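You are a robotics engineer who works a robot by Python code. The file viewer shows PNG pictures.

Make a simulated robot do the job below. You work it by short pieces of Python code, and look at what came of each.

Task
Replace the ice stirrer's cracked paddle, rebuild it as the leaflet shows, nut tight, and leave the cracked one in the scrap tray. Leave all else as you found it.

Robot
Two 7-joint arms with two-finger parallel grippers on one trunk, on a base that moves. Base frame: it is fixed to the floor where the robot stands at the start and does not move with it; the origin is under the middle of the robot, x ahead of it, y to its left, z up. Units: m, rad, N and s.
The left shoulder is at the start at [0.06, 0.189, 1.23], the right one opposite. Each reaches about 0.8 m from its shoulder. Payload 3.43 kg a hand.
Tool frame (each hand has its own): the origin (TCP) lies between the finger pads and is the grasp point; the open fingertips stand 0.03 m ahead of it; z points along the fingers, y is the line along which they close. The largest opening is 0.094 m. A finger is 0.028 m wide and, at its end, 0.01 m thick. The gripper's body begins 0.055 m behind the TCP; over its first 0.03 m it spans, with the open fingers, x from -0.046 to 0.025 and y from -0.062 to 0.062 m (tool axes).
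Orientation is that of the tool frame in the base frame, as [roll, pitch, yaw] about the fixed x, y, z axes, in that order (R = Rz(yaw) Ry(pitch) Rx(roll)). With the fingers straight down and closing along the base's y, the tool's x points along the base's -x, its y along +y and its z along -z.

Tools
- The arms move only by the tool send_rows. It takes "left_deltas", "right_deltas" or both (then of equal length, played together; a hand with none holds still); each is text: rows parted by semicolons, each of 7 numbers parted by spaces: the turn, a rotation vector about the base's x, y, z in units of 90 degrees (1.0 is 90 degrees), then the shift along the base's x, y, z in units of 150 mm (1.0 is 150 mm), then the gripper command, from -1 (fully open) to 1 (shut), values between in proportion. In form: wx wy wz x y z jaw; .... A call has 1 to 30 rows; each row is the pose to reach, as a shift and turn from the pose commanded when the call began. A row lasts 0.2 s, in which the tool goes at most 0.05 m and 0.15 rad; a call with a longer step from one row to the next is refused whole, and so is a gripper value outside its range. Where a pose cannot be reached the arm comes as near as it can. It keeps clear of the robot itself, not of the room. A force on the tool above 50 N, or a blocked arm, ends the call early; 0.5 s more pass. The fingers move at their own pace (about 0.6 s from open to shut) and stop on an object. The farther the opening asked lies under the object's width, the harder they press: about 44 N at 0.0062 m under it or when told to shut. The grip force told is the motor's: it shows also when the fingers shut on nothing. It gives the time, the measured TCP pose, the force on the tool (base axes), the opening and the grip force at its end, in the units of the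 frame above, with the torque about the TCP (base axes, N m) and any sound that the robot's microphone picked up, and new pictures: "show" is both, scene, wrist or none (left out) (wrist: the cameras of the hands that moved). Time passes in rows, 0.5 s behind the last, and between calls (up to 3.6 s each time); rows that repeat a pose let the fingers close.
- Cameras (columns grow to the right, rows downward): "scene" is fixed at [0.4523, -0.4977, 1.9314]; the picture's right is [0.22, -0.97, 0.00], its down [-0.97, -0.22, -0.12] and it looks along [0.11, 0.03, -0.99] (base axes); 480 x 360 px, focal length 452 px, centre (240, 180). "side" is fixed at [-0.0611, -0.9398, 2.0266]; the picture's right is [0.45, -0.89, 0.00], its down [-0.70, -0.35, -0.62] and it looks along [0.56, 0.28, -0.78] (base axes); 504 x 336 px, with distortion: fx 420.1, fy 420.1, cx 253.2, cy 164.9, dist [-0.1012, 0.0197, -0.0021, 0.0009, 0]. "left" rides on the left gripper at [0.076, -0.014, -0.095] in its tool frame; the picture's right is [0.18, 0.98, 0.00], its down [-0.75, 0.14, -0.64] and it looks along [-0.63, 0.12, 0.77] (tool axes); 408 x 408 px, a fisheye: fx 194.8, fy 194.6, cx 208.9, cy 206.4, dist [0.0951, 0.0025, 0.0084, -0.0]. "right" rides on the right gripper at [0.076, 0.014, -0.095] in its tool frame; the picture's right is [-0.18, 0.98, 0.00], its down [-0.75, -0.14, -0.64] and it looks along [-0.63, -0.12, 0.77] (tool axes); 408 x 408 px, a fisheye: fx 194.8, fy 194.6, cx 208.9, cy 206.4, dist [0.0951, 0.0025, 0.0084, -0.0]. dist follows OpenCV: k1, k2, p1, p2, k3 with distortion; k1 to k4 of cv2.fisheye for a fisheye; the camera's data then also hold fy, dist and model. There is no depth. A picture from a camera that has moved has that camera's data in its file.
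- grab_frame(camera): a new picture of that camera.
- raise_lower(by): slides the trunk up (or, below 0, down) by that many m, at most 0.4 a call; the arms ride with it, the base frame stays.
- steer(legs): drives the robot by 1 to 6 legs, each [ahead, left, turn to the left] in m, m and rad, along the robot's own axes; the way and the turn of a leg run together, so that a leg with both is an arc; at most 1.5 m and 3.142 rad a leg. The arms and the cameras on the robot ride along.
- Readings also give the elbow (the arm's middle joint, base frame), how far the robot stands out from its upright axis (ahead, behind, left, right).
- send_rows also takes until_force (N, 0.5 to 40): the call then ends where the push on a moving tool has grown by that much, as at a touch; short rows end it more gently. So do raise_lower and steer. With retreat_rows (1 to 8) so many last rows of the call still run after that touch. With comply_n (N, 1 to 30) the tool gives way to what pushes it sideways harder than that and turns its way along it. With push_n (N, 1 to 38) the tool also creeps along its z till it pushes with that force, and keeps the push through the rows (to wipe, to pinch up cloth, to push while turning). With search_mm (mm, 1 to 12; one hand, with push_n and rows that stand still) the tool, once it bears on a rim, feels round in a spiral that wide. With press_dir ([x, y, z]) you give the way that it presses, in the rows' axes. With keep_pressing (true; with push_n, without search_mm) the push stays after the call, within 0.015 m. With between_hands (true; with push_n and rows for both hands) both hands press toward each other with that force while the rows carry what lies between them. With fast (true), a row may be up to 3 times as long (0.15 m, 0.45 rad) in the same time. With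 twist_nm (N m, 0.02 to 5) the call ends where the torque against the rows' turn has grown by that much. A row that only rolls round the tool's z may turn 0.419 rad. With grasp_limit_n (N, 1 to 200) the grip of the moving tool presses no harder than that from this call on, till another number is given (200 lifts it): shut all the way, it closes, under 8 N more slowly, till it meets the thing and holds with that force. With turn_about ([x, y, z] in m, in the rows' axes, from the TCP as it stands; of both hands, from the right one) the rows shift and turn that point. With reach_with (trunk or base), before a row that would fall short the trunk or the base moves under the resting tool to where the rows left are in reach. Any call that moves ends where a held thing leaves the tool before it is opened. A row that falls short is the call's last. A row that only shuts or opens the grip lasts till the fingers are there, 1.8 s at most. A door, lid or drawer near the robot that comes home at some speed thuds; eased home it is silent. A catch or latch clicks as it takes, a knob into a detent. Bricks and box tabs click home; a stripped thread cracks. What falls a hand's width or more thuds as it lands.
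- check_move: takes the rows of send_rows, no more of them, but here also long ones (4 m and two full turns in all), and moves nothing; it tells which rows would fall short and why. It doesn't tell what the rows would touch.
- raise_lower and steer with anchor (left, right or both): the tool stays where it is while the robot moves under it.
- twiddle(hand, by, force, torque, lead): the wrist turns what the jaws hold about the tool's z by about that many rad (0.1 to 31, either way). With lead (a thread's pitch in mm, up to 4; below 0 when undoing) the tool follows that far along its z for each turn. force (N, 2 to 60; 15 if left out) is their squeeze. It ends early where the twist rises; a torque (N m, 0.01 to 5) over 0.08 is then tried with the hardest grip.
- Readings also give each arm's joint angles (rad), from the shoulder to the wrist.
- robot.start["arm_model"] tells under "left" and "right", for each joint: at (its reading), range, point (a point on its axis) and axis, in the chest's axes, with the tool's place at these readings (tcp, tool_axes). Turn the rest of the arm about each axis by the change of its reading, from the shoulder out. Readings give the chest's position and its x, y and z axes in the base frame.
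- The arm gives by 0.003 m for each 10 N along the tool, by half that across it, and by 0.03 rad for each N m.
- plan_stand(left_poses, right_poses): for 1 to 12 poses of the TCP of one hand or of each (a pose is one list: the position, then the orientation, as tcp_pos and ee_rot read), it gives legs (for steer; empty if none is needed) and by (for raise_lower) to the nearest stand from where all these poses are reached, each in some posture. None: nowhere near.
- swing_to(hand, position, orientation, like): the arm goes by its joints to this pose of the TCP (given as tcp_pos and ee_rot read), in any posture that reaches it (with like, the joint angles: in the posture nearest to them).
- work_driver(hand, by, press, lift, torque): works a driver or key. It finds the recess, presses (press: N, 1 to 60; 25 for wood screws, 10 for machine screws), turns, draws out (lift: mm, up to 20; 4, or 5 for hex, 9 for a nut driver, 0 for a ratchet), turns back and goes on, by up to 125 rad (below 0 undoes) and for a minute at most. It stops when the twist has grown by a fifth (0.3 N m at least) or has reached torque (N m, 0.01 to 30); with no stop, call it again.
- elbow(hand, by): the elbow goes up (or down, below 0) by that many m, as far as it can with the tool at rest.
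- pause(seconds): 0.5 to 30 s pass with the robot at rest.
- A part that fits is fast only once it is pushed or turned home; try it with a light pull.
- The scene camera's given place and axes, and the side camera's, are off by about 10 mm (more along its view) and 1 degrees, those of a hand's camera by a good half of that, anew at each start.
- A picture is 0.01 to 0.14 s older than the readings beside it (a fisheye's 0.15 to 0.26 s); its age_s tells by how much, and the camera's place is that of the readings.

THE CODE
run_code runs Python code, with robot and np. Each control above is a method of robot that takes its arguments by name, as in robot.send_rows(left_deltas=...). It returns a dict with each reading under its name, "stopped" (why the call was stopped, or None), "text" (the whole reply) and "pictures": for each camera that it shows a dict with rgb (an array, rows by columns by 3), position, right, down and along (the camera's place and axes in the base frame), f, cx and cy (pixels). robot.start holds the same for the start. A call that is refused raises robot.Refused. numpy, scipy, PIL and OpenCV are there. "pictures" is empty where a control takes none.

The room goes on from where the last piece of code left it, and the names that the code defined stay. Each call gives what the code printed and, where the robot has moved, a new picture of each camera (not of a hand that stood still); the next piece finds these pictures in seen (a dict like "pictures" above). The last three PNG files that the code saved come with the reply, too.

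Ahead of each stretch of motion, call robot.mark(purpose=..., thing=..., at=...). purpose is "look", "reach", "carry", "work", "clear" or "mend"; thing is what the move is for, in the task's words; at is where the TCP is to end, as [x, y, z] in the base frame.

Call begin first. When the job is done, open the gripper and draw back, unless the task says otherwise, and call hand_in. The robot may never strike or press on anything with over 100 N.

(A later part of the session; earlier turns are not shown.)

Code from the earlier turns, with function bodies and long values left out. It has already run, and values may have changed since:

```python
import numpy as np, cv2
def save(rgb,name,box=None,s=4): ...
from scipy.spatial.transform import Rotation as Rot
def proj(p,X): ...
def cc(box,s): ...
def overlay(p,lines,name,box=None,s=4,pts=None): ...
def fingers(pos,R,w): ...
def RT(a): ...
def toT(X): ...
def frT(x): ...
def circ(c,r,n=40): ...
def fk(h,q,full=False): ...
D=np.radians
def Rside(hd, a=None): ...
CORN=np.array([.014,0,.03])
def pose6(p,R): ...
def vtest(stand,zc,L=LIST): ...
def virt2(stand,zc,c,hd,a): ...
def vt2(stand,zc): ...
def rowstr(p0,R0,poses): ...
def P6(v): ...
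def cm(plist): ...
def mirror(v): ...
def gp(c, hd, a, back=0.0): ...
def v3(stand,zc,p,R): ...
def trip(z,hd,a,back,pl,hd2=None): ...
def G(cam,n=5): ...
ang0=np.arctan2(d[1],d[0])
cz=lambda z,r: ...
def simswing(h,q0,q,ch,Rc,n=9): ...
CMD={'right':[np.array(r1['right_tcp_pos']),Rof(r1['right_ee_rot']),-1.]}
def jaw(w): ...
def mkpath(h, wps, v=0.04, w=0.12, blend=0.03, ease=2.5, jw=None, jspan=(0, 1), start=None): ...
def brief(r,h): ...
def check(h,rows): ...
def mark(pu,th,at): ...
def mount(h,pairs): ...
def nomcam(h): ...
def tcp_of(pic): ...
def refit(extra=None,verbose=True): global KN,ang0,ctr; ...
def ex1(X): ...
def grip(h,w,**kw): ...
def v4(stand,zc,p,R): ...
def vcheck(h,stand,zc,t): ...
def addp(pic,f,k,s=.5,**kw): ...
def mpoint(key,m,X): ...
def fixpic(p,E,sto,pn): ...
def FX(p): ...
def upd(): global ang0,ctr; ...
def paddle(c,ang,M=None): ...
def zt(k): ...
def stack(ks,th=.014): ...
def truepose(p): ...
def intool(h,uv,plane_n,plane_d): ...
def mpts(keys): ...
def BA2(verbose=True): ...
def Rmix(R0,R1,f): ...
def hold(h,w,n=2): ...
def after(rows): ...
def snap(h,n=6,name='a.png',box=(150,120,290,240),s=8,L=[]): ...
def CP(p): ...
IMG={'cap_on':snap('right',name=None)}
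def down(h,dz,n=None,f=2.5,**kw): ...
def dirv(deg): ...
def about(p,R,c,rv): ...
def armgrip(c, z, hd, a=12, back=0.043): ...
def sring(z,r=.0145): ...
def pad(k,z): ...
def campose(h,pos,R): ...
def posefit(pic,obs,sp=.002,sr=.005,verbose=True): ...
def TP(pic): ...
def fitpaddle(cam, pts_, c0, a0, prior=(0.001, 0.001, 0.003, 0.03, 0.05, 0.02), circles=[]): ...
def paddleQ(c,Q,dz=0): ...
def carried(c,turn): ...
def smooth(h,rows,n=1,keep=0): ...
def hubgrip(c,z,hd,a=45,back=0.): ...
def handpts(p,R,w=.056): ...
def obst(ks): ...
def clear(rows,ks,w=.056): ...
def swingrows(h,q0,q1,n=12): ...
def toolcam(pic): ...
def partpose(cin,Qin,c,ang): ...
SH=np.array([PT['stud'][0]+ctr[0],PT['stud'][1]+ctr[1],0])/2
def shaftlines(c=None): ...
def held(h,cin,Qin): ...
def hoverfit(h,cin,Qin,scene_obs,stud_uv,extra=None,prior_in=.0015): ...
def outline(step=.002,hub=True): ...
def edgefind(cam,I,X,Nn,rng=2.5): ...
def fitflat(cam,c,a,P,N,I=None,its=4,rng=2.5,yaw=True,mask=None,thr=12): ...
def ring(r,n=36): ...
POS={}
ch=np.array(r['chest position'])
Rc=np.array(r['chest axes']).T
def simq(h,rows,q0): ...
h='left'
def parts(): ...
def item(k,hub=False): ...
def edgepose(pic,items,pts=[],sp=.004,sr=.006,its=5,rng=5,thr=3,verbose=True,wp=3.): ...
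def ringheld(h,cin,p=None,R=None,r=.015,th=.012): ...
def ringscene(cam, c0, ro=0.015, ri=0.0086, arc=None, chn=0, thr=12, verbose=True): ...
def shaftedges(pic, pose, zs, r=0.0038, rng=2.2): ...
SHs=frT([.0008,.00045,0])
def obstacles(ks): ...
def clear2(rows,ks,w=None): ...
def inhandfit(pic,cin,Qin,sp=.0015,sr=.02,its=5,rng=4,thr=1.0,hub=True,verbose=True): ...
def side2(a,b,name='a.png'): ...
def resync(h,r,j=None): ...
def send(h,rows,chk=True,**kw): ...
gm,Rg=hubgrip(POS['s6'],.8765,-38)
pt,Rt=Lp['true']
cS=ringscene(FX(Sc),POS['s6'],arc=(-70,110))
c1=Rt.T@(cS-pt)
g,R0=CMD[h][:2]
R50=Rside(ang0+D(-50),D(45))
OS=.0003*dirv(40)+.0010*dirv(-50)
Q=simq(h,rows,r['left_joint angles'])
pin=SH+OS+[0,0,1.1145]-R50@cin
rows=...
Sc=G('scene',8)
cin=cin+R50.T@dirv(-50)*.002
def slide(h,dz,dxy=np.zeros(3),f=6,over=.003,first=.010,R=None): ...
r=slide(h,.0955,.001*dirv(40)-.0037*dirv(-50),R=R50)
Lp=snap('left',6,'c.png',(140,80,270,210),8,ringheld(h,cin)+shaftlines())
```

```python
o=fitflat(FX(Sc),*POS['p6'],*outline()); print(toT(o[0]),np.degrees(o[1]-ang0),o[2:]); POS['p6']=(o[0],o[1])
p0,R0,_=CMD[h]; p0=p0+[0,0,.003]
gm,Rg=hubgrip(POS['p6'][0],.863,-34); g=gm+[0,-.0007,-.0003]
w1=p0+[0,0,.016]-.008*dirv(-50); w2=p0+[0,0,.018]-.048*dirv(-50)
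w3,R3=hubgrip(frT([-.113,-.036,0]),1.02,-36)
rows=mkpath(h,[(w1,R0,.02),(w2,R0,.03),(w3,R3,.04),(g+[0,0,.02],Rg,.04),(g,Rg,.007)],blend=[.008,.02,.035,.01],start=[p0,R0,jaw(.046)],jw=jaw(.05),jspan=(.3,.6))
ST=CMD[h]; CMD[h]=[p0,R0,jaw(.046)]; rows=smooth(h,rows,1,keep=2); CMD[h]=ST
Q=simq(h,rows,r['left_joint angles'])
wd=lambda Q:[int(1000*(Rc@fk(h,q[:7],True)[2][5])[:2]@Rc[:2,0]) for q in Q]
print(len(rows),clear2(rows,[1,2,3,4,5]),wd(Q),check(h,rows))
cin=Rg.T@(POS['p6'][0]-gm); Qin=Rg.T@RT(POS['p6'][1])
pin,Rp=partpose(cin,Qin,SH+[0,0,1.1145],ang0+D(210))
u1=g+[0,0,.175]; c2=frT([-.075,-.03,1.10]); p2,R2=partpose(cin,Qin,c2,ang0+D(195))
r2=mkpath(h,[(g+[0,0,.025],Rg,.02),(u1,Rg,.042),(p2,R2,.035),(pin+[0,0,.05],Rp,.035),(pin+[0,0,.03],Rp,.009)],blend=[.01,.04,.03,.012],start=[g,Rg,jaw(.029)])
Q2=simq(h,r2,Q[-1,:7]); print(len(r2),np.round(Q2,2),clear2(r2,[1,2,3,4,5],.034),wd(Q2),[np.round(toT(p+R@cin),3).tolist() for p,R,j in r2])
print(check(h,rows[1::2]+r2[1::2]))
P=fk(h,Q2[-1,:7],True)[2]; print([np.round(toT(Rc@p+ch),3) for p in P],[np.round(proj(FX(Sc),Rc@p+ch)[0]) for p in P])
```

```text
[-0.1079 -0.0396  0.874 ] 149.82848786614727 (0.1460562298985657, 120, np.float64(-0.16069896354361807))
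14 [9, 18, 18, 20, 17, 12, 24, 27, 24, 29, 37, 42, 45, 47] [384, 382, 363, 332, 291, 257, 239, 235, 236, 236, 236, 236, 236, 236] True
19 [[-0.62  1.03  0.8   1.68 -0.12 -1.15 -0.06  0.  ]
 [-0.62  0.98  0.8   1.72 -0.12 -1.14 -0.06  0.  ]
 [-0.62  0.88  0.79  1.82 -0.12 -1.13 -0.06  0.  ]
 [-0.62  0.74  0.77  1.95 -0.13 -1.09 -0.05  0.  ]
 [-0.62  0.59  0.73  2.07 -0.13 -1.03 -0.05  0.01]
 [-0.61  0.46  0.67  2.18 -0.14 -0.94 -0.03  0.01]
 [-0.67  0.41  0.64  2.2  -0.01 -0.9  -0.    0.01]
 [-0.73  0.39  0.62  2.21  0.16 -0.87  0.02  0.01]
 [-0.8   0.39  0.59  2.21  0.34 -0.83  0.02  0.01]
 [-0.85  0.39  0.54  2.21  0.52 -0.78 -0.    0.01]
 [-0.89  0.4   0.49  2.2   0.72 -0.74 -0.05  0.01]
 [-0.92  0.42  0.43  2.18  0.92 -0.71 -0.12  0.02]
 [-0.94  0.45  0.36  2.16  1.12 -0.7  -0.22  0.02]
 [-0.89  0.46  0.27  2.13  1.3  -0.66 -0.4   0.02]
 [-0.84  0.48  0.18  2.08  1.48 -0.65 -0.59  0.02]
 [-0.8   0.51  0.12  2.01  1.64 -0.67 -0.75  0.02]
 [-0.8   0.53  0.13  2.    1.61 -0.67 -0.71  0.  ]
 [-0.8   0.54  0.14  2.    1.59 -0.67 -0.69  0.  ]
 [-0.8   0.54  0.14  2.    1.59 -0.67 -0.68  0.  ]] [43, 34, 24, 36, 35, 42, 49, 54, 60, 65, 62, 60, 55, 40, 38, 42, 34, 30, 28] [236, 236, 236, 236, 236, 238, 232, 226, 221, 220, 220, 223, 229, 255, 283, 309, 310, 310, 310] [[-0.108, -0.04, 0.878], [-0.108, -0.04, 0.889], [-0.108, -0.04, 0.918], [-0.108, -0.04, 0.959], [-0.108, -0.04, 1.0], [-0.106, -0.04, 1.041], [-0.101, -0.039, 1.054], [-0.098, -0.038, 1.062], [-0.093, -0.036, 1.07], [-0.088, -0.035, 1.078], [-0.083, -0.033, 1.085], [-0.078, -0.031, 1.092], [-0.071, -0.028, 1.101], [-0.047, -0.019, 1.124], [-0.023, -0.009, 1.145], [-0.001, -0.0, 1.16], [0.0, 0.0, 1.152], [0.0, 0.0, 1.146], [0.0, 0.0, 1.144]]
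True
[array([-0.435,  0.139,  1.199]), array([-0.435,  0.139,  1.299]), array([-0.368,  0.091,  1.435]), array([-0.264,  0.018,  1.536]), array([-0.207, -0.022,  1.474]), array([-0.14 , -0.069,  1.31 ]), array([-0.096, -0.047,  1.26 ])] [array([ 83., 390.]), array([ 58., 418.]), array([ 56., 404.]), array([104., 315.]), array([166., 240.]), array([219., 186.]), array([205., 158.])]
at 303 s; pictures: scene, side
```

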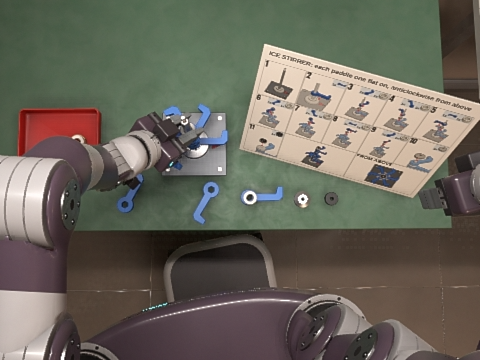

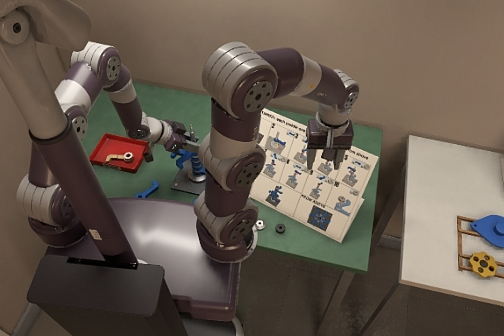

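```python
mark('clear','spacer',w2)
r=send(h,[(p0,R0,jaw(.046))]*2,chk=False)
print('cam-cmd',np.round((tcp_of(G(h,1))[0]-CMD[h][0])*1000,1))
mark('reach','paddle 6',g)
r=send(h,rows+[(g,Rg,jaw(.029))]*3)
Lp=snap('left',6,None); IMG['p6_tab2']=Lp; Lp['true']=(gm,Rg)
overlay(TP(Lp),parts()+fingers(gm,Rg,r['left_gripper_width']),'c.png',(100,70,300,220),6)
Sc=G('scene',8); overlay(FX(Sc),parts()+fingers(gm,Rg,r['left_gripper_width']),'a.png',(170,160,240,220),11)
c_,Q_=inhandfit(Lp,cin,Qin)
```

```text
left t 303.3 stop None | dpos [0.1 1.6 0.1] drot [-0.001 -0.003  0.008] F [0.3, 0.2, 1.0] M [0.0, -0.02, -0.04] w 0.0465 0.0 q [-0.246, 0.714, 0.45, 1.836, -0.92, -0.696, 0.157] ch [0.192, -0.5312, 1.298]
    ["left joints allow a turn about the tool's z of: [3.84, -2.793]"]
cam-cmd [ 1.2 -0.2 -0.4]
left t 307.2 stop None | dpos [-0.4  0.7  0.2] drot [0.002 0.005 0.005] F [1.2, -0.3, 2.0] M [0.05, 0.03, 0.01] w 0.0343 38.7 q [-0.614, 1.051, 0.77, 1.693, -0.122, -1.154, -0.063] ch [0.1918, -0.5317, 1.2981]
    ['left_mean force: [0.19, 0.29, 0.74]', 'right_mean force: [-0.12, -0.1, -0.28]', "left joints allow a turn about the tool's z of: [2.967, -2.967]"]
cam-cmd [-0.5  2.9 -1.4] [0.0023 0.0014 0.0026]
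in-hand shift mm [-0.2 -0.1  0.1] +- [0.4 0.2 0.6] roll,droop,yaw deg [0.09 0.26 0.18] +- [0.4  0.22 0.27] med 0.40 94
at 307 s; pictures: scene, left, side, c.png, a.png
```

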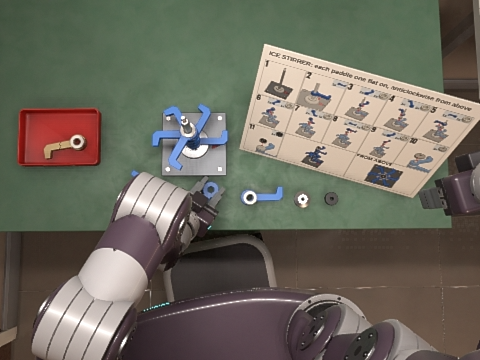

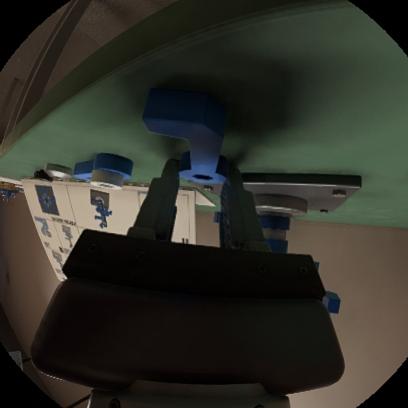

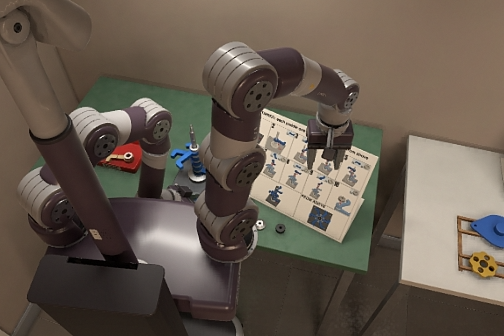

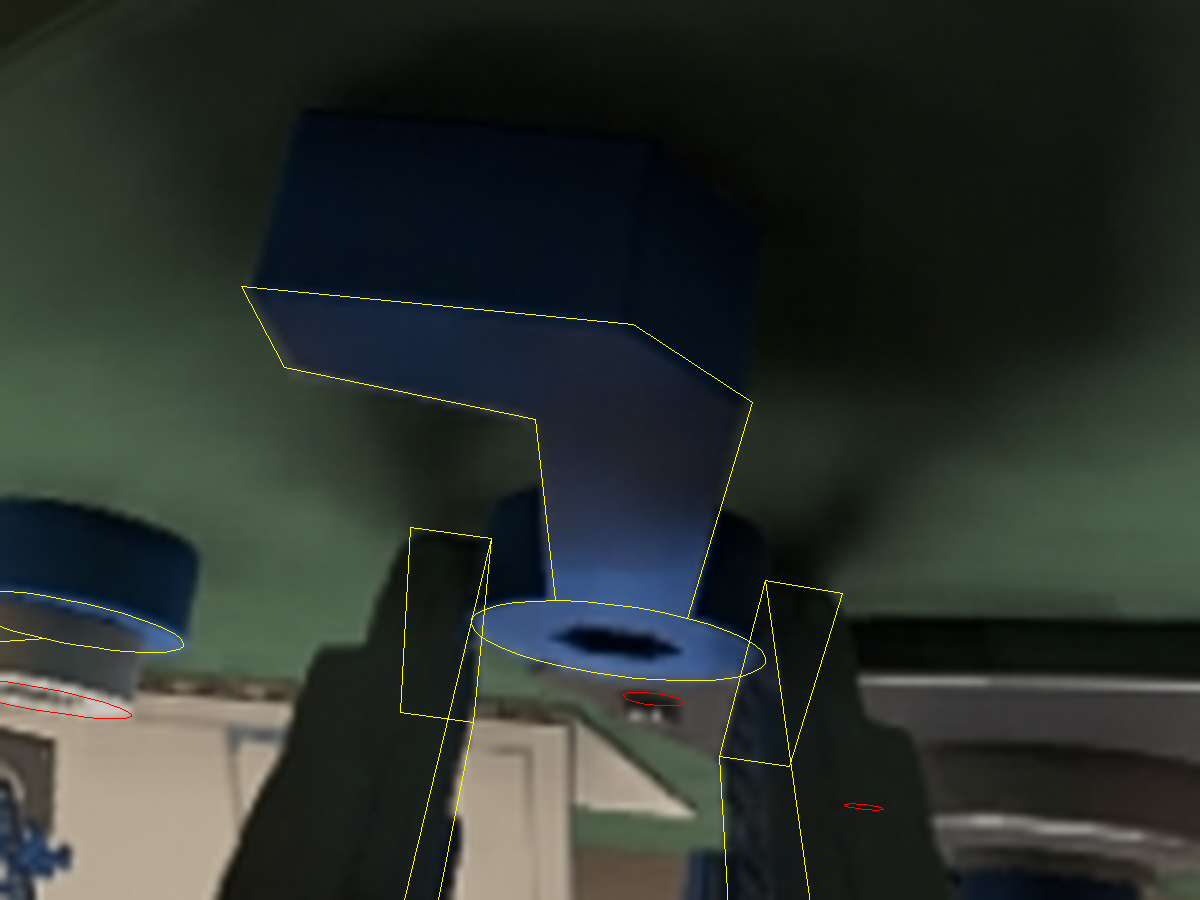

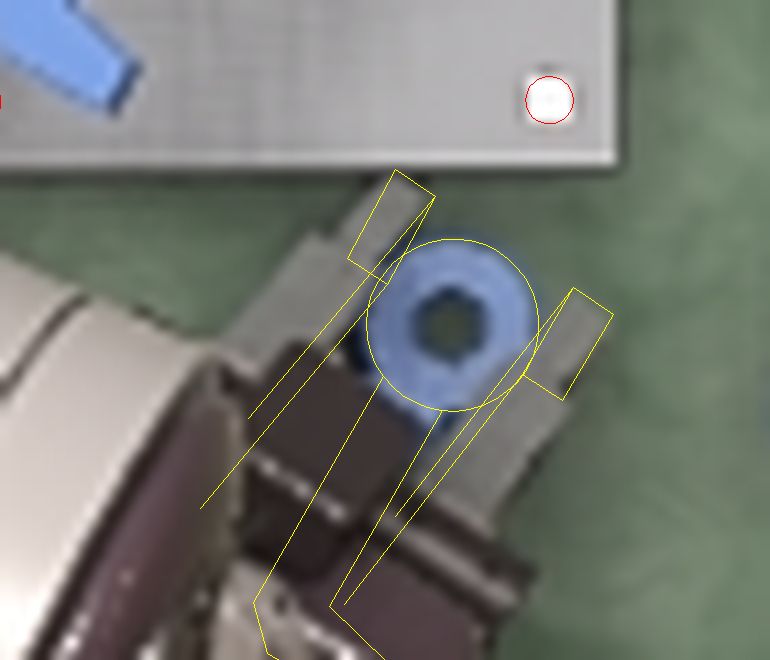

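```python
CMD[h][0]=CMD[h][0]+[.0003,.0015,-.0004]; CMD[h][1]=Rot.from_rotvec([.001,0,.004]).as_matrix()@CMD[h][1]
g=CMD[h][0].copy()
pin,Rp=partpose(cin,Qin,SH+[0,.003,1.1145],ang0+D(210))
u1=g+[0,0,.17]; p2,R2=partpose(cin,Qin,frT([-.07,-.028,1.125]),ang0+D(195))
r2=mkpath(h,[(g+[0,0,.025],CMD[h][1],.02),(u1,Rg,.042),(p2,R2,.035),(pin+[0,0,.043],Rp,.035),(pin+[0,0,.024],Rp,.009)],blend=[.01,.04,.03,.012],w=.125)
r2=smooth(h,r2,2); print(clear2(r2,[1,2,3,4,5],.034),[np.round(toT(p+R@cin),3).tolist() for p,R,j in r2[-8:]])
mark('carry','paddle 6',pin-[0,0,.082])
r=send(h,r2)
Sc=G('scene',8); Lp=snap('left',6,'c.png',(100,0,300,220),5.5,held(h,cin,Qin)+shaftlines())
im1=overlay(FX(Sc),held(h,cin,Qin)[:2]+[(circ(SHs+[0,0,1.114],.003),'red')],None,(160,95,225,165),11); im2=overlay(FX(Sc),[],None,(160,95,225,165),11); side2(im1,im2)
c_,Q_=inhandfit(Lp,cin,Qin)
```

```text
[41, 30, 24, 34, 33, 35, 46, 57, 64, 60, 57, 51, 45, 39, 31, 28, 25, 22] [[-0.077, -0.03, 1.105], [-0.066, -0.026, 1.118], [-0.049, -0.019, 1.131], [-0.028, -0.009, 1.142], [-0.01, -0.002, 1.147], [-0.001, 0.002, 1.146], [0.001, 0.003, 1.142], [0.001, 0.003, 1.138]]
left t 311.2 stop None | dpos [ 0.1 -2.  -0.5] drot [ 0.     0.001 -0.002] F [0.9, 1.1, -0.2] M [0.0, -0.01, 0.01] w 0.0343 38.7 q [-0.789, 0.545, 0.154, 1.998, 1.559, -0.665, -0.654] ch [0.1924, -0.5315, 1.2979]
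    ["left joints allow a turn about the tool's z of: [2.269, -4.363]"]
cam-cmd [-0.3 -0.6 -0.9] [-0.      0.0003 -0.002 ]
in-hand shift mm [-0.2 -0.   0.3] +- [0.4 0.2 0.6] roll,droop,yaw deg [0.07 0.42 0.27] +- [0.38 0.22 0.26] med 0.34 94
at 311 s; pictures: scene, left, side, c.png, a.png
```

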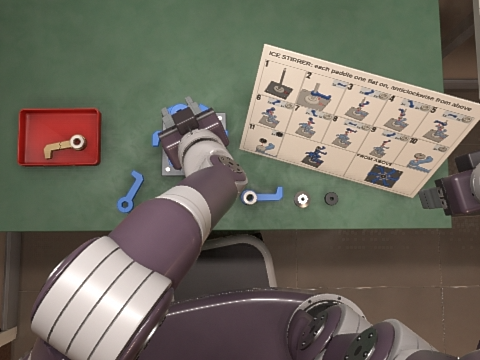

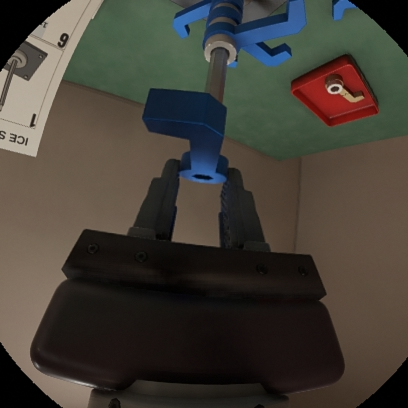

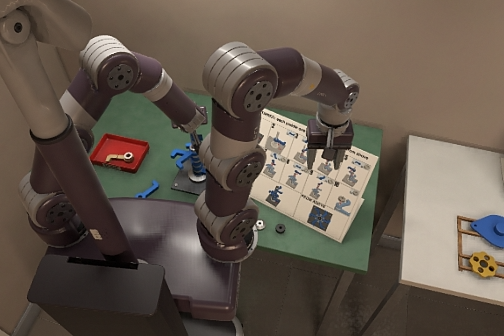

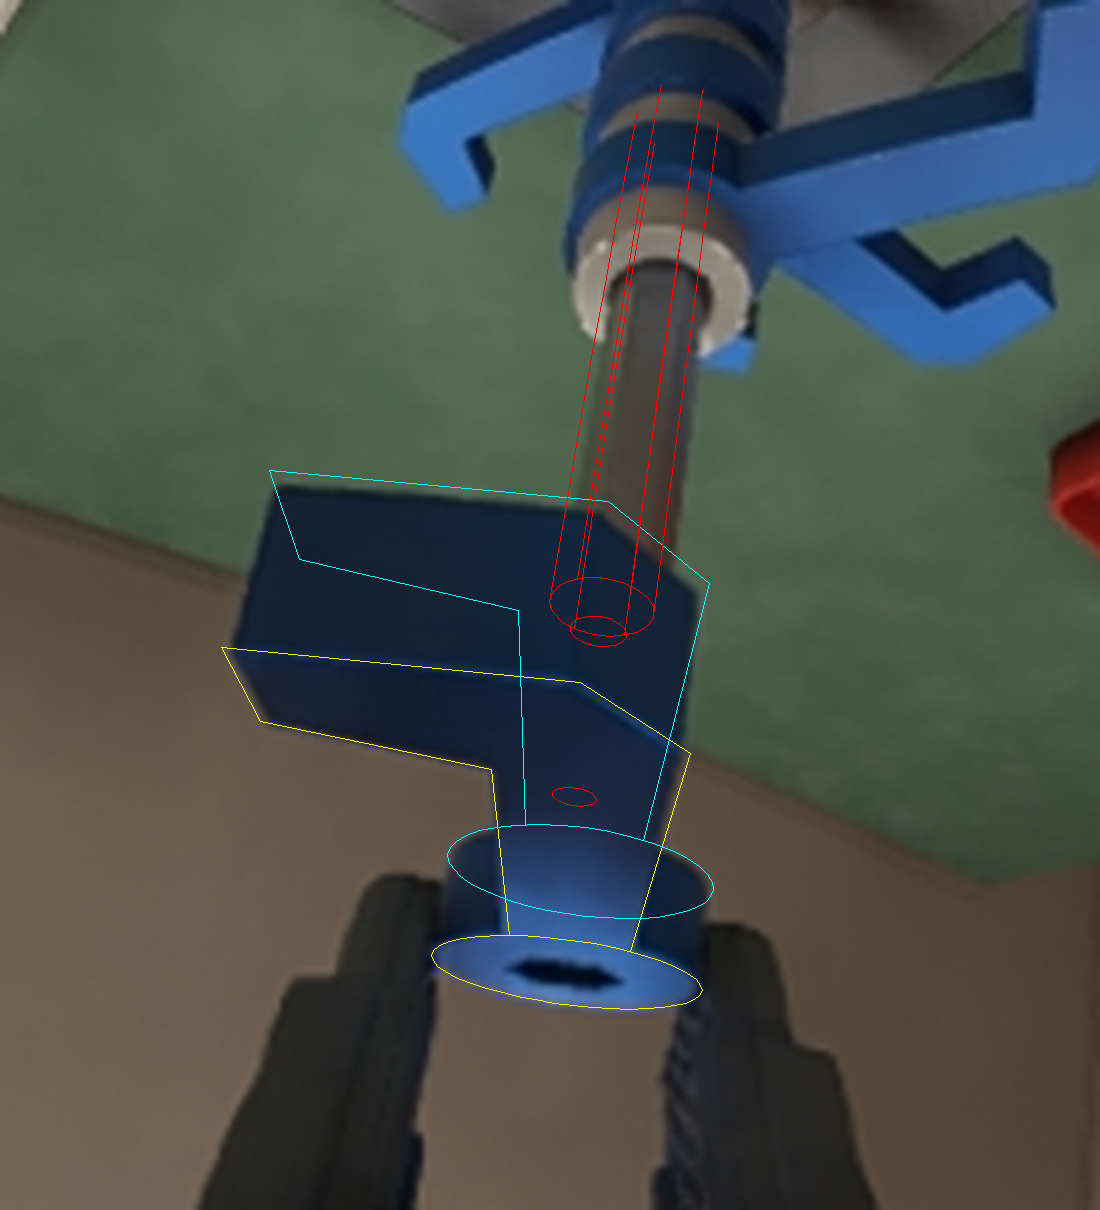

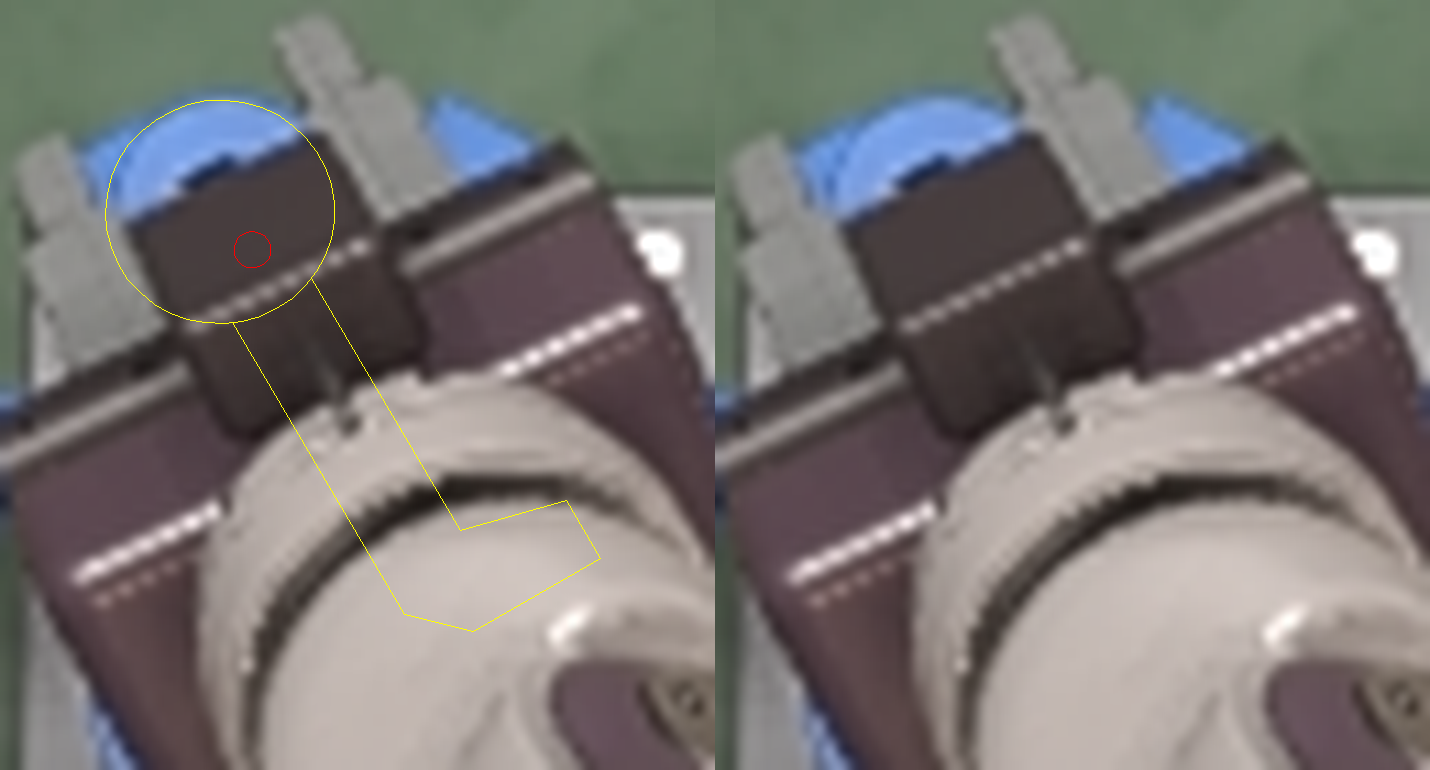

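```python
c0=CMD[h][0]+CMD[h][1]@cin; print('cmd',toT(c0)*1000)
for arc,chn in (((-25,50),2),((-25,100),0)):
    cR=ringscene(FX(Sc),c0-[0,.002,0],ro=.018,ri=None,arc=arc,chn=chn,thr=6)
print(np.round(shaftedges(Lp,CMD[h][:2],np.arange(1.035,1.068,.005),r=.0074,rng=3.2),2))
# pose from the stack: spacer top centre, paddle 5 and the spacer in the tray
f_=cc((100,0),5.5)
def onshaft(k,z,dr=0.):
    P,N=outline(hub=False); Q=RT(ang0+D(-90+60*(k-1)))@Rot.from_euler('y',D(dr)).as_matrix(); return P@Q.T+SH+[0,0,z],N@Q.T
save(Lp['rgb'],'b.png',(180,0,360,130),7)
overlay(FX(Sc),[circ(cR,.018),circ(cR,.007)]+fingers(CMD[h][0]+cR-c0,CMD[h][1],.0343),'a.png',(160,95,205,130),22)
```

```text
cmd [   0.8922    3.0179 1138.5   ]
ring T [   1.3    2.  1138.5] rms 0.10 13 bias -0.14
ring T [   2.4    1.9 1138.5] rms 0.15 20 bias -0.85
[[ 1.03  1.5  15.8 ]
 [ 1.04  1.85 15.9 ]
 [ 1.04  1.65 15.7 ]
 [ 1.05  1.7  16.  ]
 [ 1.05  1.75 15.7 ]
 [ 1.06  1.6  15.4 ]
 [ 1.06  1.7  16.  ]]
at 311 s; pictures: b.png, a.png
```

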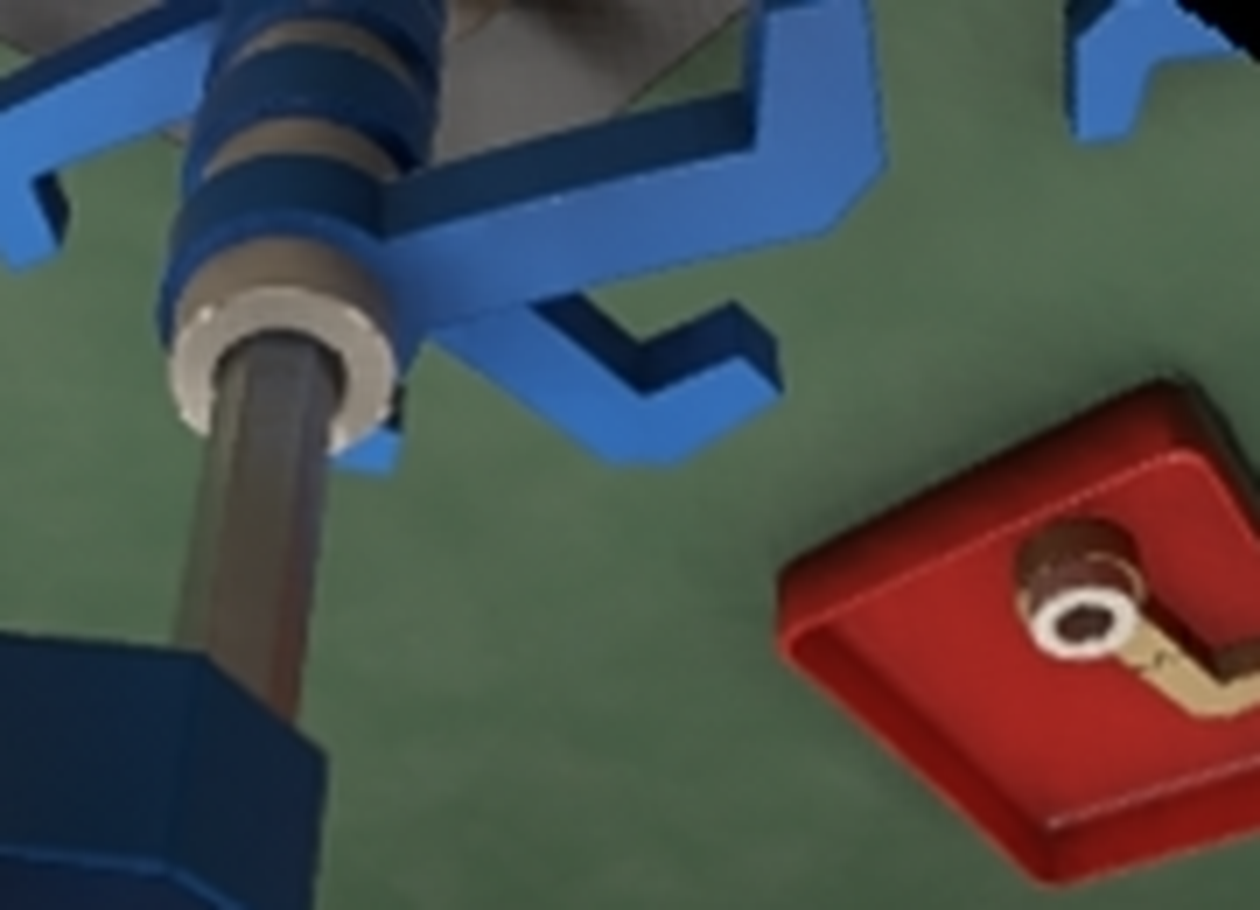

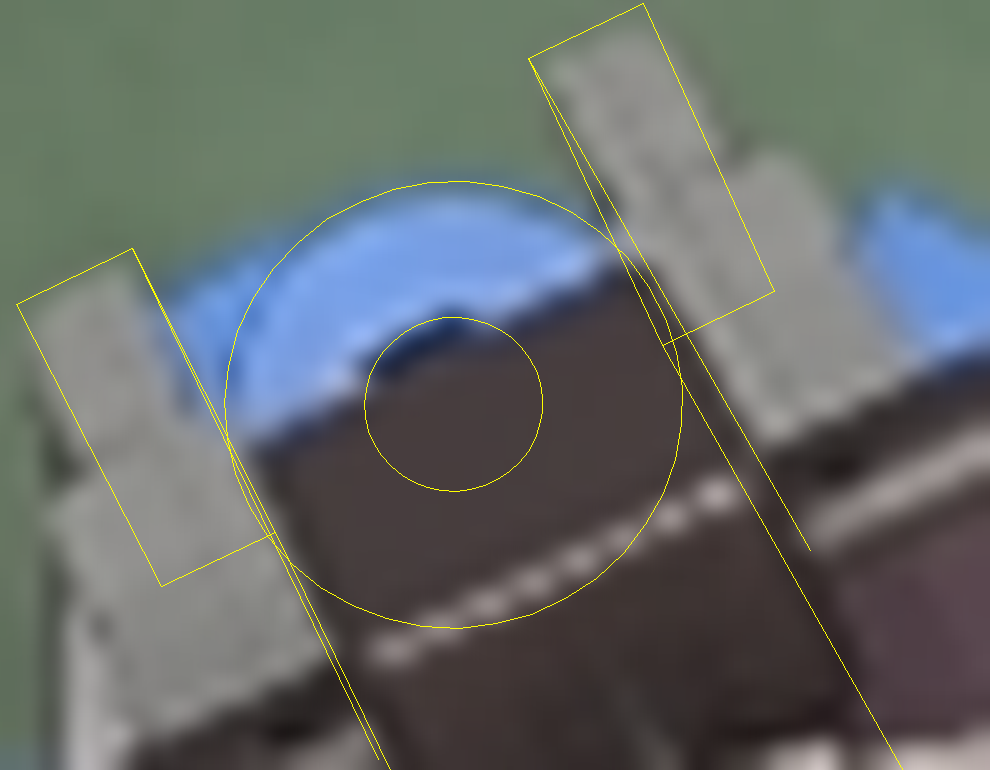

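```python
mark('carry','paddle 6',CMD[h][0]-[0,0,.1055])
r=slide(h,.1052,-.0014*dirv(26)-.00065*dirv(116),first=.036)
print(CMD[h][0]+CMD[h][1]@cin)
Lp=snap('left',6,'c.png',(90,0,330,220),5,held(h,cin,Qin)+shaftlines())
```

```text
left t 317.2 stop None | dpos [-1.6 -1.2  2.6] drot [-0.001 -0.003 -0.002] F [1.0, -1.5, 4.7] M [-0.06, 0.0, -0.02] w 0.0343 39.0 q [-0.792, 0.768, 0.319, 1.841, 1.272, -0.702, -0.281] ch [0.1913, -0.5323, 1.2981]
    ["left joints allow a turn about the tool's z of: [2.793, -4.014]"]
[ 0.6283 -0.3757  1.0303]
cam-cmd [-0.6  0.   2.5] [-0.0017 -0.0014 -0.0035]
at 317 s; pictures: scene, left, side, c.png
```

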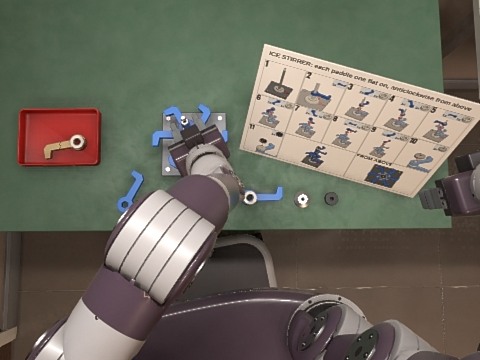

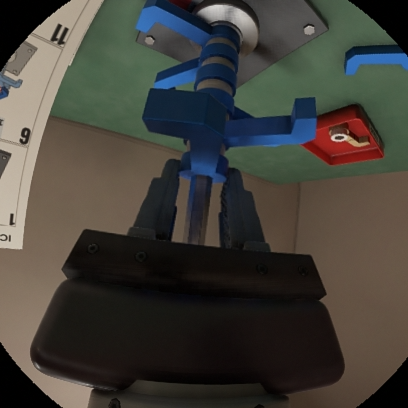

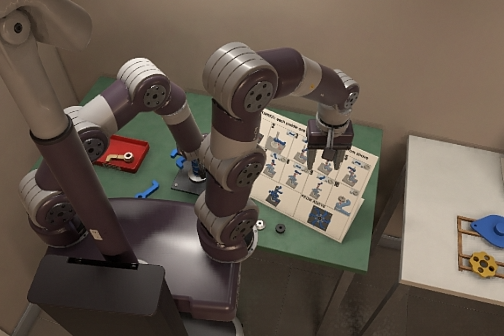

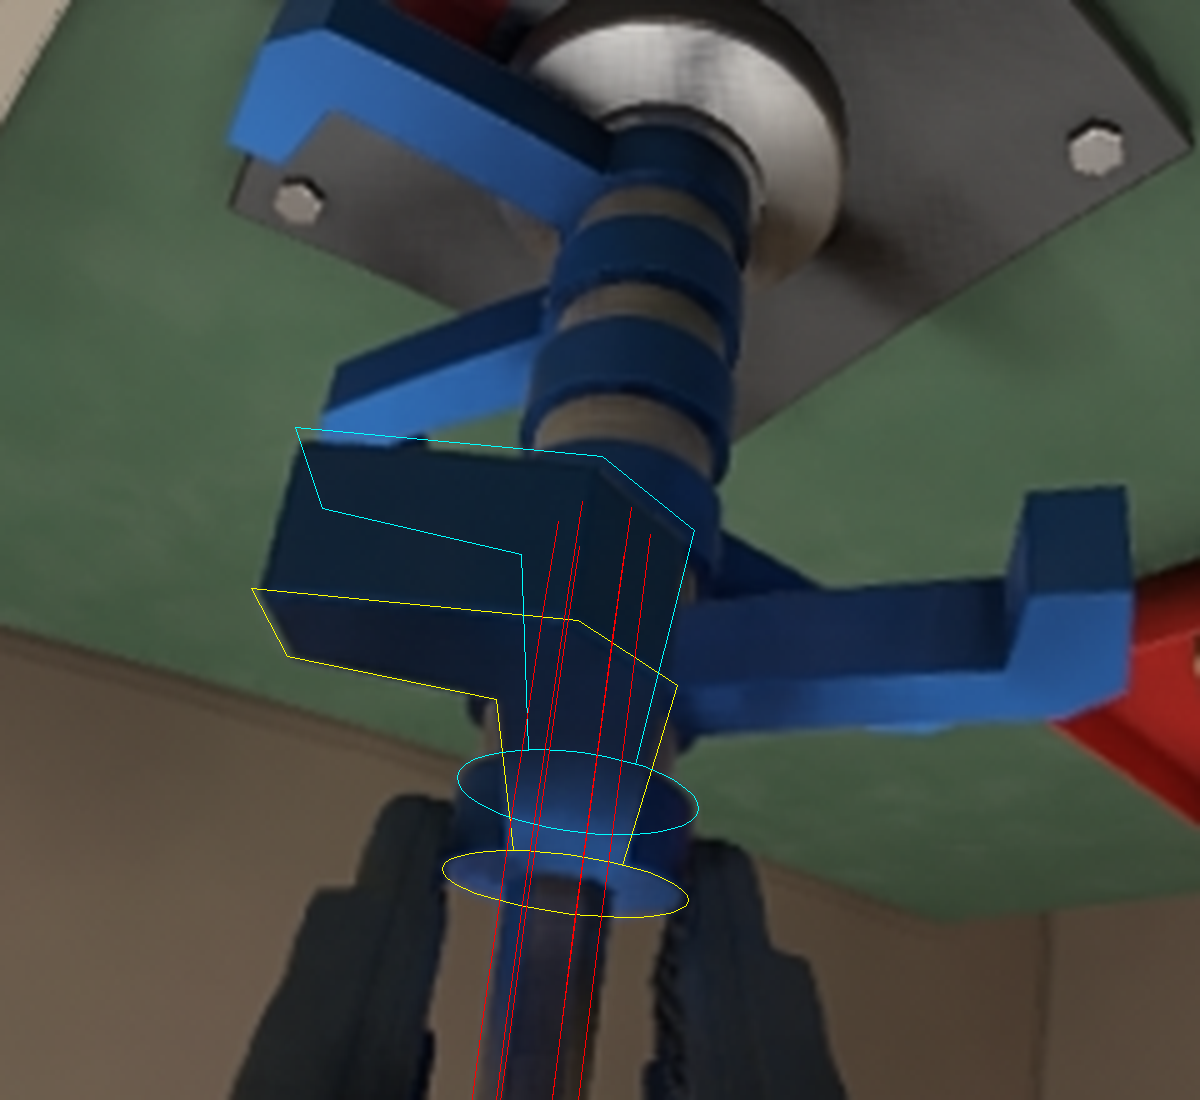

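```python
IMG['p6_on2']=Lp; P6=POS.pop('p6')
p0,R0,_=CMD[h]; p0=p0+[0,0,.0028]
HD=-68
gm,Rg=hubgrip(POS['s7'],.8768,HD); g=gm+[.0008,-.0008,-.001]
w1=p0+[0,0,.024]-.004*dirv(26); w2=p0+[0,0,.028]-.045*dirv(26)
w3,R3=hubgrip(frT([-.10,-.095,0]),1.05,-55)
w4,R4=hubgrip(POS['s7'],1.0,HD)
rows=mkpath(h,[(w1,R0,.02),(w2,R0,.03),(w3,R3,.04),(w4,R4,.04),(g+[0,0,.02],Rg,.04),(g,Rg,.007)],w=.13,blend=[.01,.015,.03,.03,.01],start=[p0,R0,jaw(.052)],jw=jaw(.044),jspan=(.6,.9))
ST=CMD[h]; CMD[h]=[p0,R0,jaw(.052)]; rows=smooth(h,rows,1,keep=2); CMD[h]=ST
Q=simq(h,rows,r['left_joint angles'])
print(len(rows),clear2(rows,[1,2,3,4,5,6]),wd(Q),check(h,rows)); print(np.round(Q,2)); print([np.round(toT(p+R@CORN),3).tolist() for p,R,j in rows])
cin=Rg.T@(POS['s7']-gm); pin=SH+OS+[0,0,1.1145]-Rg@cin
r2=mkpath(h,[(g+[0,0,.03],Rg,.02),(g+[0.0,0,.25],Rg,.042),(pin+[0,0,.047],Rg,.04),(pin+[0,0,.024],Rg,.009),(pin,Rg,.007)],blend=[.01,.08,.012,.002],start=[g,Rg,jaw(.024)])
Q2=simq(h,r2,Q[-1,:7]); print(len(r2),np.round(Q2[-1],2),clear2(r2,[1,2,3,4,5,6],.034),wd(Q2))
```

```text
24 [6, 8, 21, 24, 21, 19, 20, 19, 19, 19, 19, 18, 17, 17, 22, 36, 33, 28, 28, 29, 30, 31, 33, 33] [310, 308, 289, 269, 256, 249, 244, 242, 241, 243, 247, 252, 260, 269, 277, 281, 282, 281, 281, 281, 281, 281, 281, 281] True
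[[-0.79  0.76  0.31  1.85  1.29 -0.7  -0.3   0.  ]
 [-0.8   0.73  0.3   1.87  1.32 -0.7  -0.33  0.  ]
 [-0.85  0.69  0.3   1.92  1.35 -0.71 -0.31  0.  ]
 [-0.89  0.66  0.32  1.96  1.32 -0.72 -0.28  0.  ]
 [-0.91  0.62  0.37  2.    1.19 -0.71 -0.21  0.01]
 [-0.9   0.58  0.41  2.03  1.01 -0.71 -0.15  0.01]
 [-0.88  0.54  0.46  2.06  0.83 -0.72 -0.09  0.01]
 [-0.86  0.51  0.49  2.08  0.65 -0.74 -0.05  0.01]
 [-0.83  0.48  0.52  2.1   0.48 -0.75 -0.02  0.01]
 [-0.79  0.47  0.54  2.12  0.31 -0.77 -0.01  0.01]
 [-0.75  0.46  0.55  2.13  0.14 -0.78 -0.    0.01]
 [-0.71  0.46  0.56  2.13 -0.03 -0.79  0.    0.01]
 [-0.67  0.46  0.55  2.13 -0.19 -0.79 -0.    0.01]
 [-0.63  0.48  0.54  2.13 -0.36 -0.79 -0.    0.01]
 [-0.6   0.51  0.53  2.11 -0.51 -0.79 -0.    0.01]
 [-0.61  0.57  0.53  2.07 -0.62 -0.81 -0.02  0.01]
 [-0.62  0.66  0.55  1.99 -0.67 -0.84 -0.06  0.  ]
 [-0.64  0.78  0.58  1.9  -0.66 -0.88 -0.1   0.  ]
 [-0.64  0.9   0.59  1.81 -0.64 -0.91 -0.13  0.  ]
 [-0.64  0.99  0.6   1.73 -0.63 -0.92 -0.15  0.  ]
 [-0.64  1.03  0.6   1.69 -0.63 -0.93 -0.15  0.  ]
 [-0.64  1.05  0.6   1.68 -0.63 -0.93 -0.15  0.  ]
 [-0.64  1.07  0.6   1.66 -0.63 -0.93 -0.15  0.  ]
 [-0.64  1.07  0.6   1.66 -0.63 -0.93 -0.16  0.  ]]
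[[-0.001, 0.002, 1.026], [-0.002, 0.001, 1.037], [-0.02, -0.009, 1.046], [-0.036, -0.018, 1.049], [-0.045, -0.026, 1.05], [-0.05, -0.033, 1.05], [-0.055, -0.04, 1.05], [-0.06, -0.047, 1.05], [-0.065, -0.053, 1.05], [-0.07, -0.06, 1.05], [-0.075, -0.067, 1.05], [-0.081, -0.074, 1.05], [-0.086, -0.08, 1.049], [-0.092, -0.086, 1.047], [-0.099, -0.095, 1.042], [-0.111, -0.108, 1.026], [-0.122, -0.121, 0.998], [-0.127, -0.128, 0.963], [-0.128, -0.129, 0.927], [-0.127, -0.129, 0.9], [-0.127, -0.129, 0.888], [-0.127, -0.129, 0.882], [-0.127, -0.129, 0.878], [-0.127, -0.129, 0.876]]
19 [-0.17  0.65  0.13  1.93 -1.67 -0.72  0.63  0.  ] [32, 30, 27, 30, 35, 68, 87, 98, 91, 62, 40, 41, 34, 27, 21, 17, 16, 16, 16] [281, 281, 281, 281, 281, 281, 285, 303, 332, 364, 396, 428, 430, 430, 430, 430, 430, 430, 430]
at 317 s; pictures: scene, side
```

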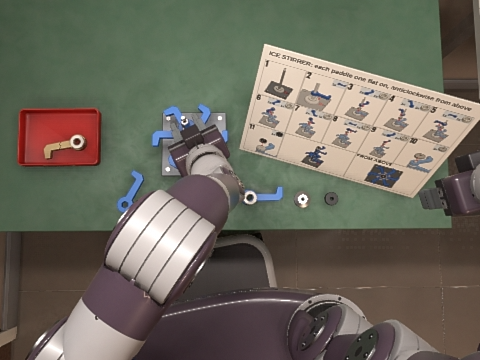

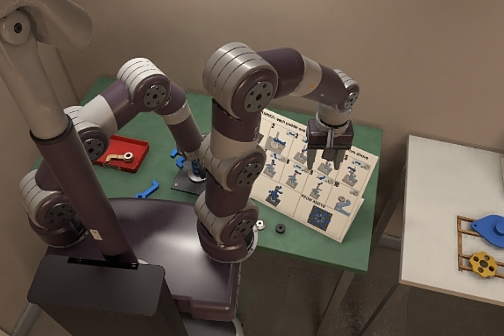

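```python
mark('clear','paddle 6',w2)
r=send(h,[(p0,R0,jaw(.052))]*2,chk=False)
mark('reach','spacer',g)
r=send(h,rows+[(g,Rg,jaw(.024))]*3)
Lp=snap('left',6,None); IMG['s_c_tab']=Lp; Lp['true']=(gm,Rg)
overlay(TP(Lp),parts()+fingers(gm,Rg,r['left_gripper_width']),'c.png',(150,120,270,215),10)
Sc=G('scene',8); overlay(FX(Sc),parts()+fingers(gm,Rg,r['left_gripper_width']),'a.png',(220,170,290,220),12)
cS=ringscene(FX(Sc),POS['s7'],arc=(-130,130)); print(toT(POS['s7'])*1000)
```

```text
left t 317.7 stop None | dpos [-0.8  0.2 -0.2] drot [-0.001 -0.003 -0.004] F [-0.5, 0.3, -0.1] M [-0.01, -0.01, 0.0] w 0.0524 0.0 q [-0.791, 0.766, 0.321, 1.845, 1.271, -0.702, -0.281] ch [0.1934, -0.5312, 1.2984]
    ["left joints allow a turn about the tool's z of: [2.618, -4.014]"]
left t 323.7 stop None | dpos [-1.6 -1.2  1.1] drot [-0.005  0.002 -0.003] F [0.4, -0.3, 0.0] M [-0.02, 0.02, -0.01] w 0.0285 26.8 q [-0.639, 1.068, 0.597, 1.667, -0.635, -0.937, -0.154] ch [0.1932, -0.5314, 1.2984]
    ['left_mean force: [-0.15, 0.02, 0.06]', 'right_mean force: [-0.05, 0.04, -0.25]', "left joints allow a turn about the tool's z of: [2.967, -3.142]"]
cam-cmd [-2.4  0.2 -0.9] [-0.0033  0.003  -0.0039]
ring T [-129.5 -128.2  886. ] rms 0.21 84 bias -0.11
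[-128.0455 -128.2844  886.    ]
at 324 s; pictures: scene, left, side, c.png, a.png
```

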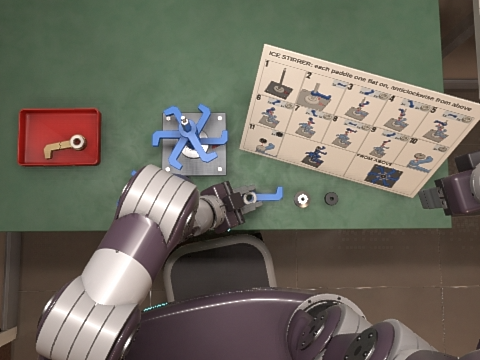

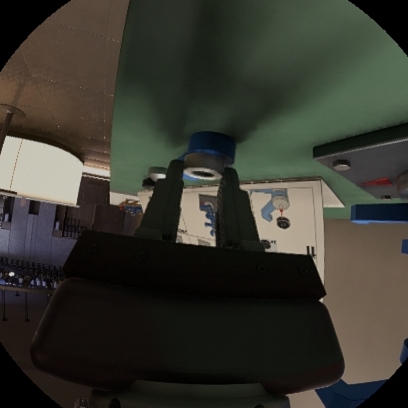

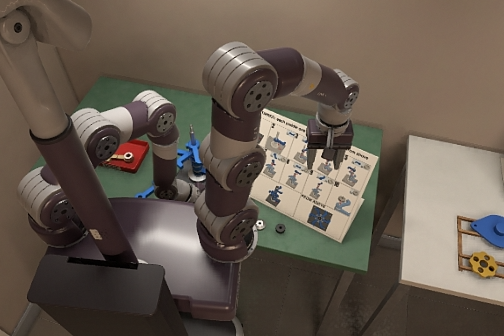

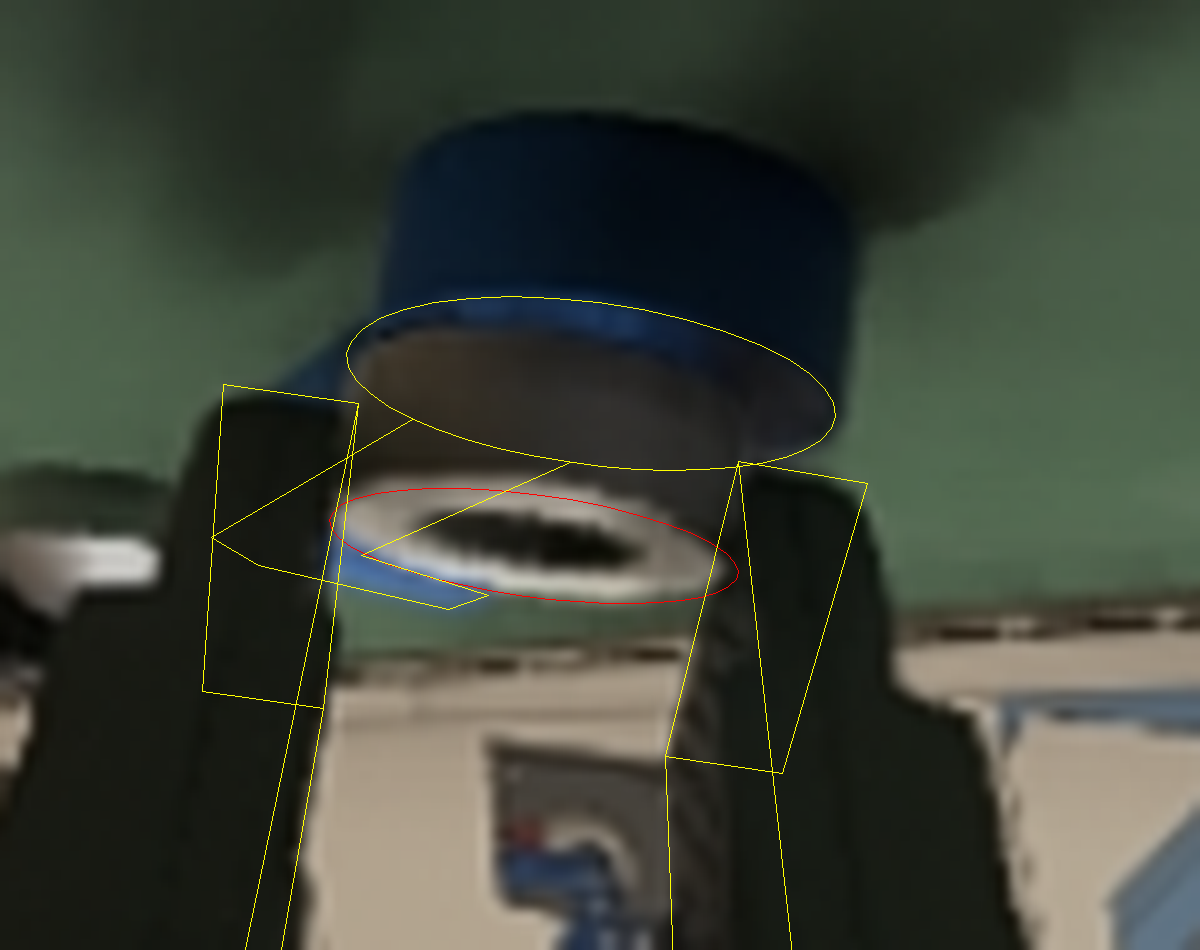

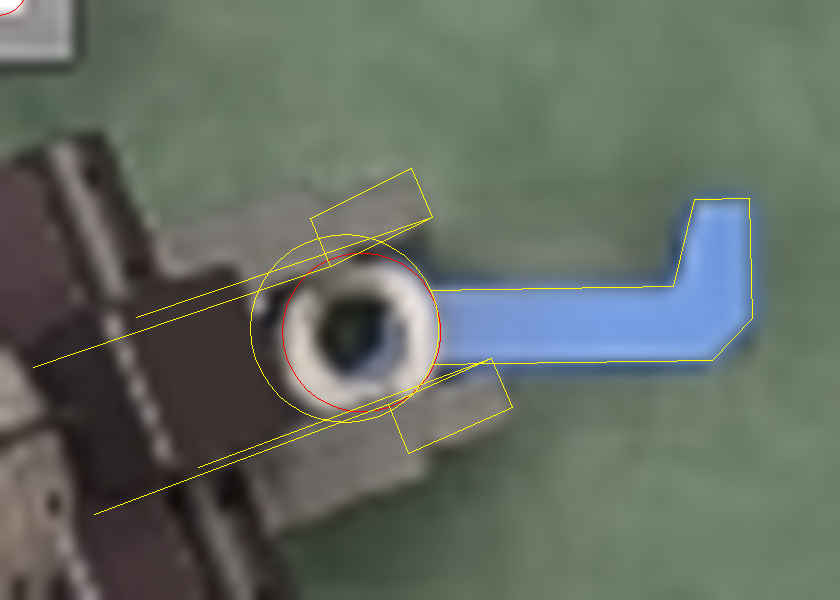

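```python
S7=POS.pop('s7'); cin=cin+[.0005,0,.0005]; OS2=OS+[.0007,0,0]
pin=SH+OS2+[0,0,1.1145]-Rg@cin
r2=mkpath(h,[(g+[0,0,.03],Rg,.02),(g+[0.0,0,.25],Rg,.042),(pin+[0,0,.047],Rg,.04),(pin+[0,0,.024],Rg,.009),(pin,Rg,.007)],blend=[.01,.08,.012,.002])
mark('carry','spacer',pin-[0,0,.07])
r=send(h,smooth(h,r2,1))
Sc=G('scene',8); Lp=snap('left',6,'c.png',(160,100,250,200),10,ringheld(h,cin)+shaftlines())
overlay(FX(Sc),[],'a.png',(170,105,200,135),30)
cR=ringscene(FX(Sc),CMD[h][0]+CMD[h][1]@cin,arc=(-85,100))
print(np.round(shaftedges(Lp,CMD[h][:2],np.arange(1.05,1.085,.01),r=.0074),3))
```

```text
left t 327.9 stop None | dpos [ 0.6 -0.4  0.4] drot [-0.002  0.002 -0.002] F [-0.5, 1.1, 0.1] M [-0.04, 0.0, -0.01] w 0.0285 26.5 q [-0.169, 0.642, 0.14, 1.918, -1.681, -0.728, 0.646] ch [0.1933, -0.5307, 1.2984]
    ["left joints allow a turn about the tool's z of: [4.189, -2.269]"]
cam-cmd [-1.5 -0.4 -0.1] [-0.003   0.0034 -0.0029]
ring T [   2.6   -0.1 1114.5] rms 0.17 62 bias -0.07
[[ 1.05 -1.3  14.6 ]
 [ 1.06 -1.05 14.5 ]
 [ 1.07 -1.2  14.4 ]
 [ 1.08 -1.2  14.6 ]]
at 328 s; pictures: scene, left, side, c.png, a.png
```

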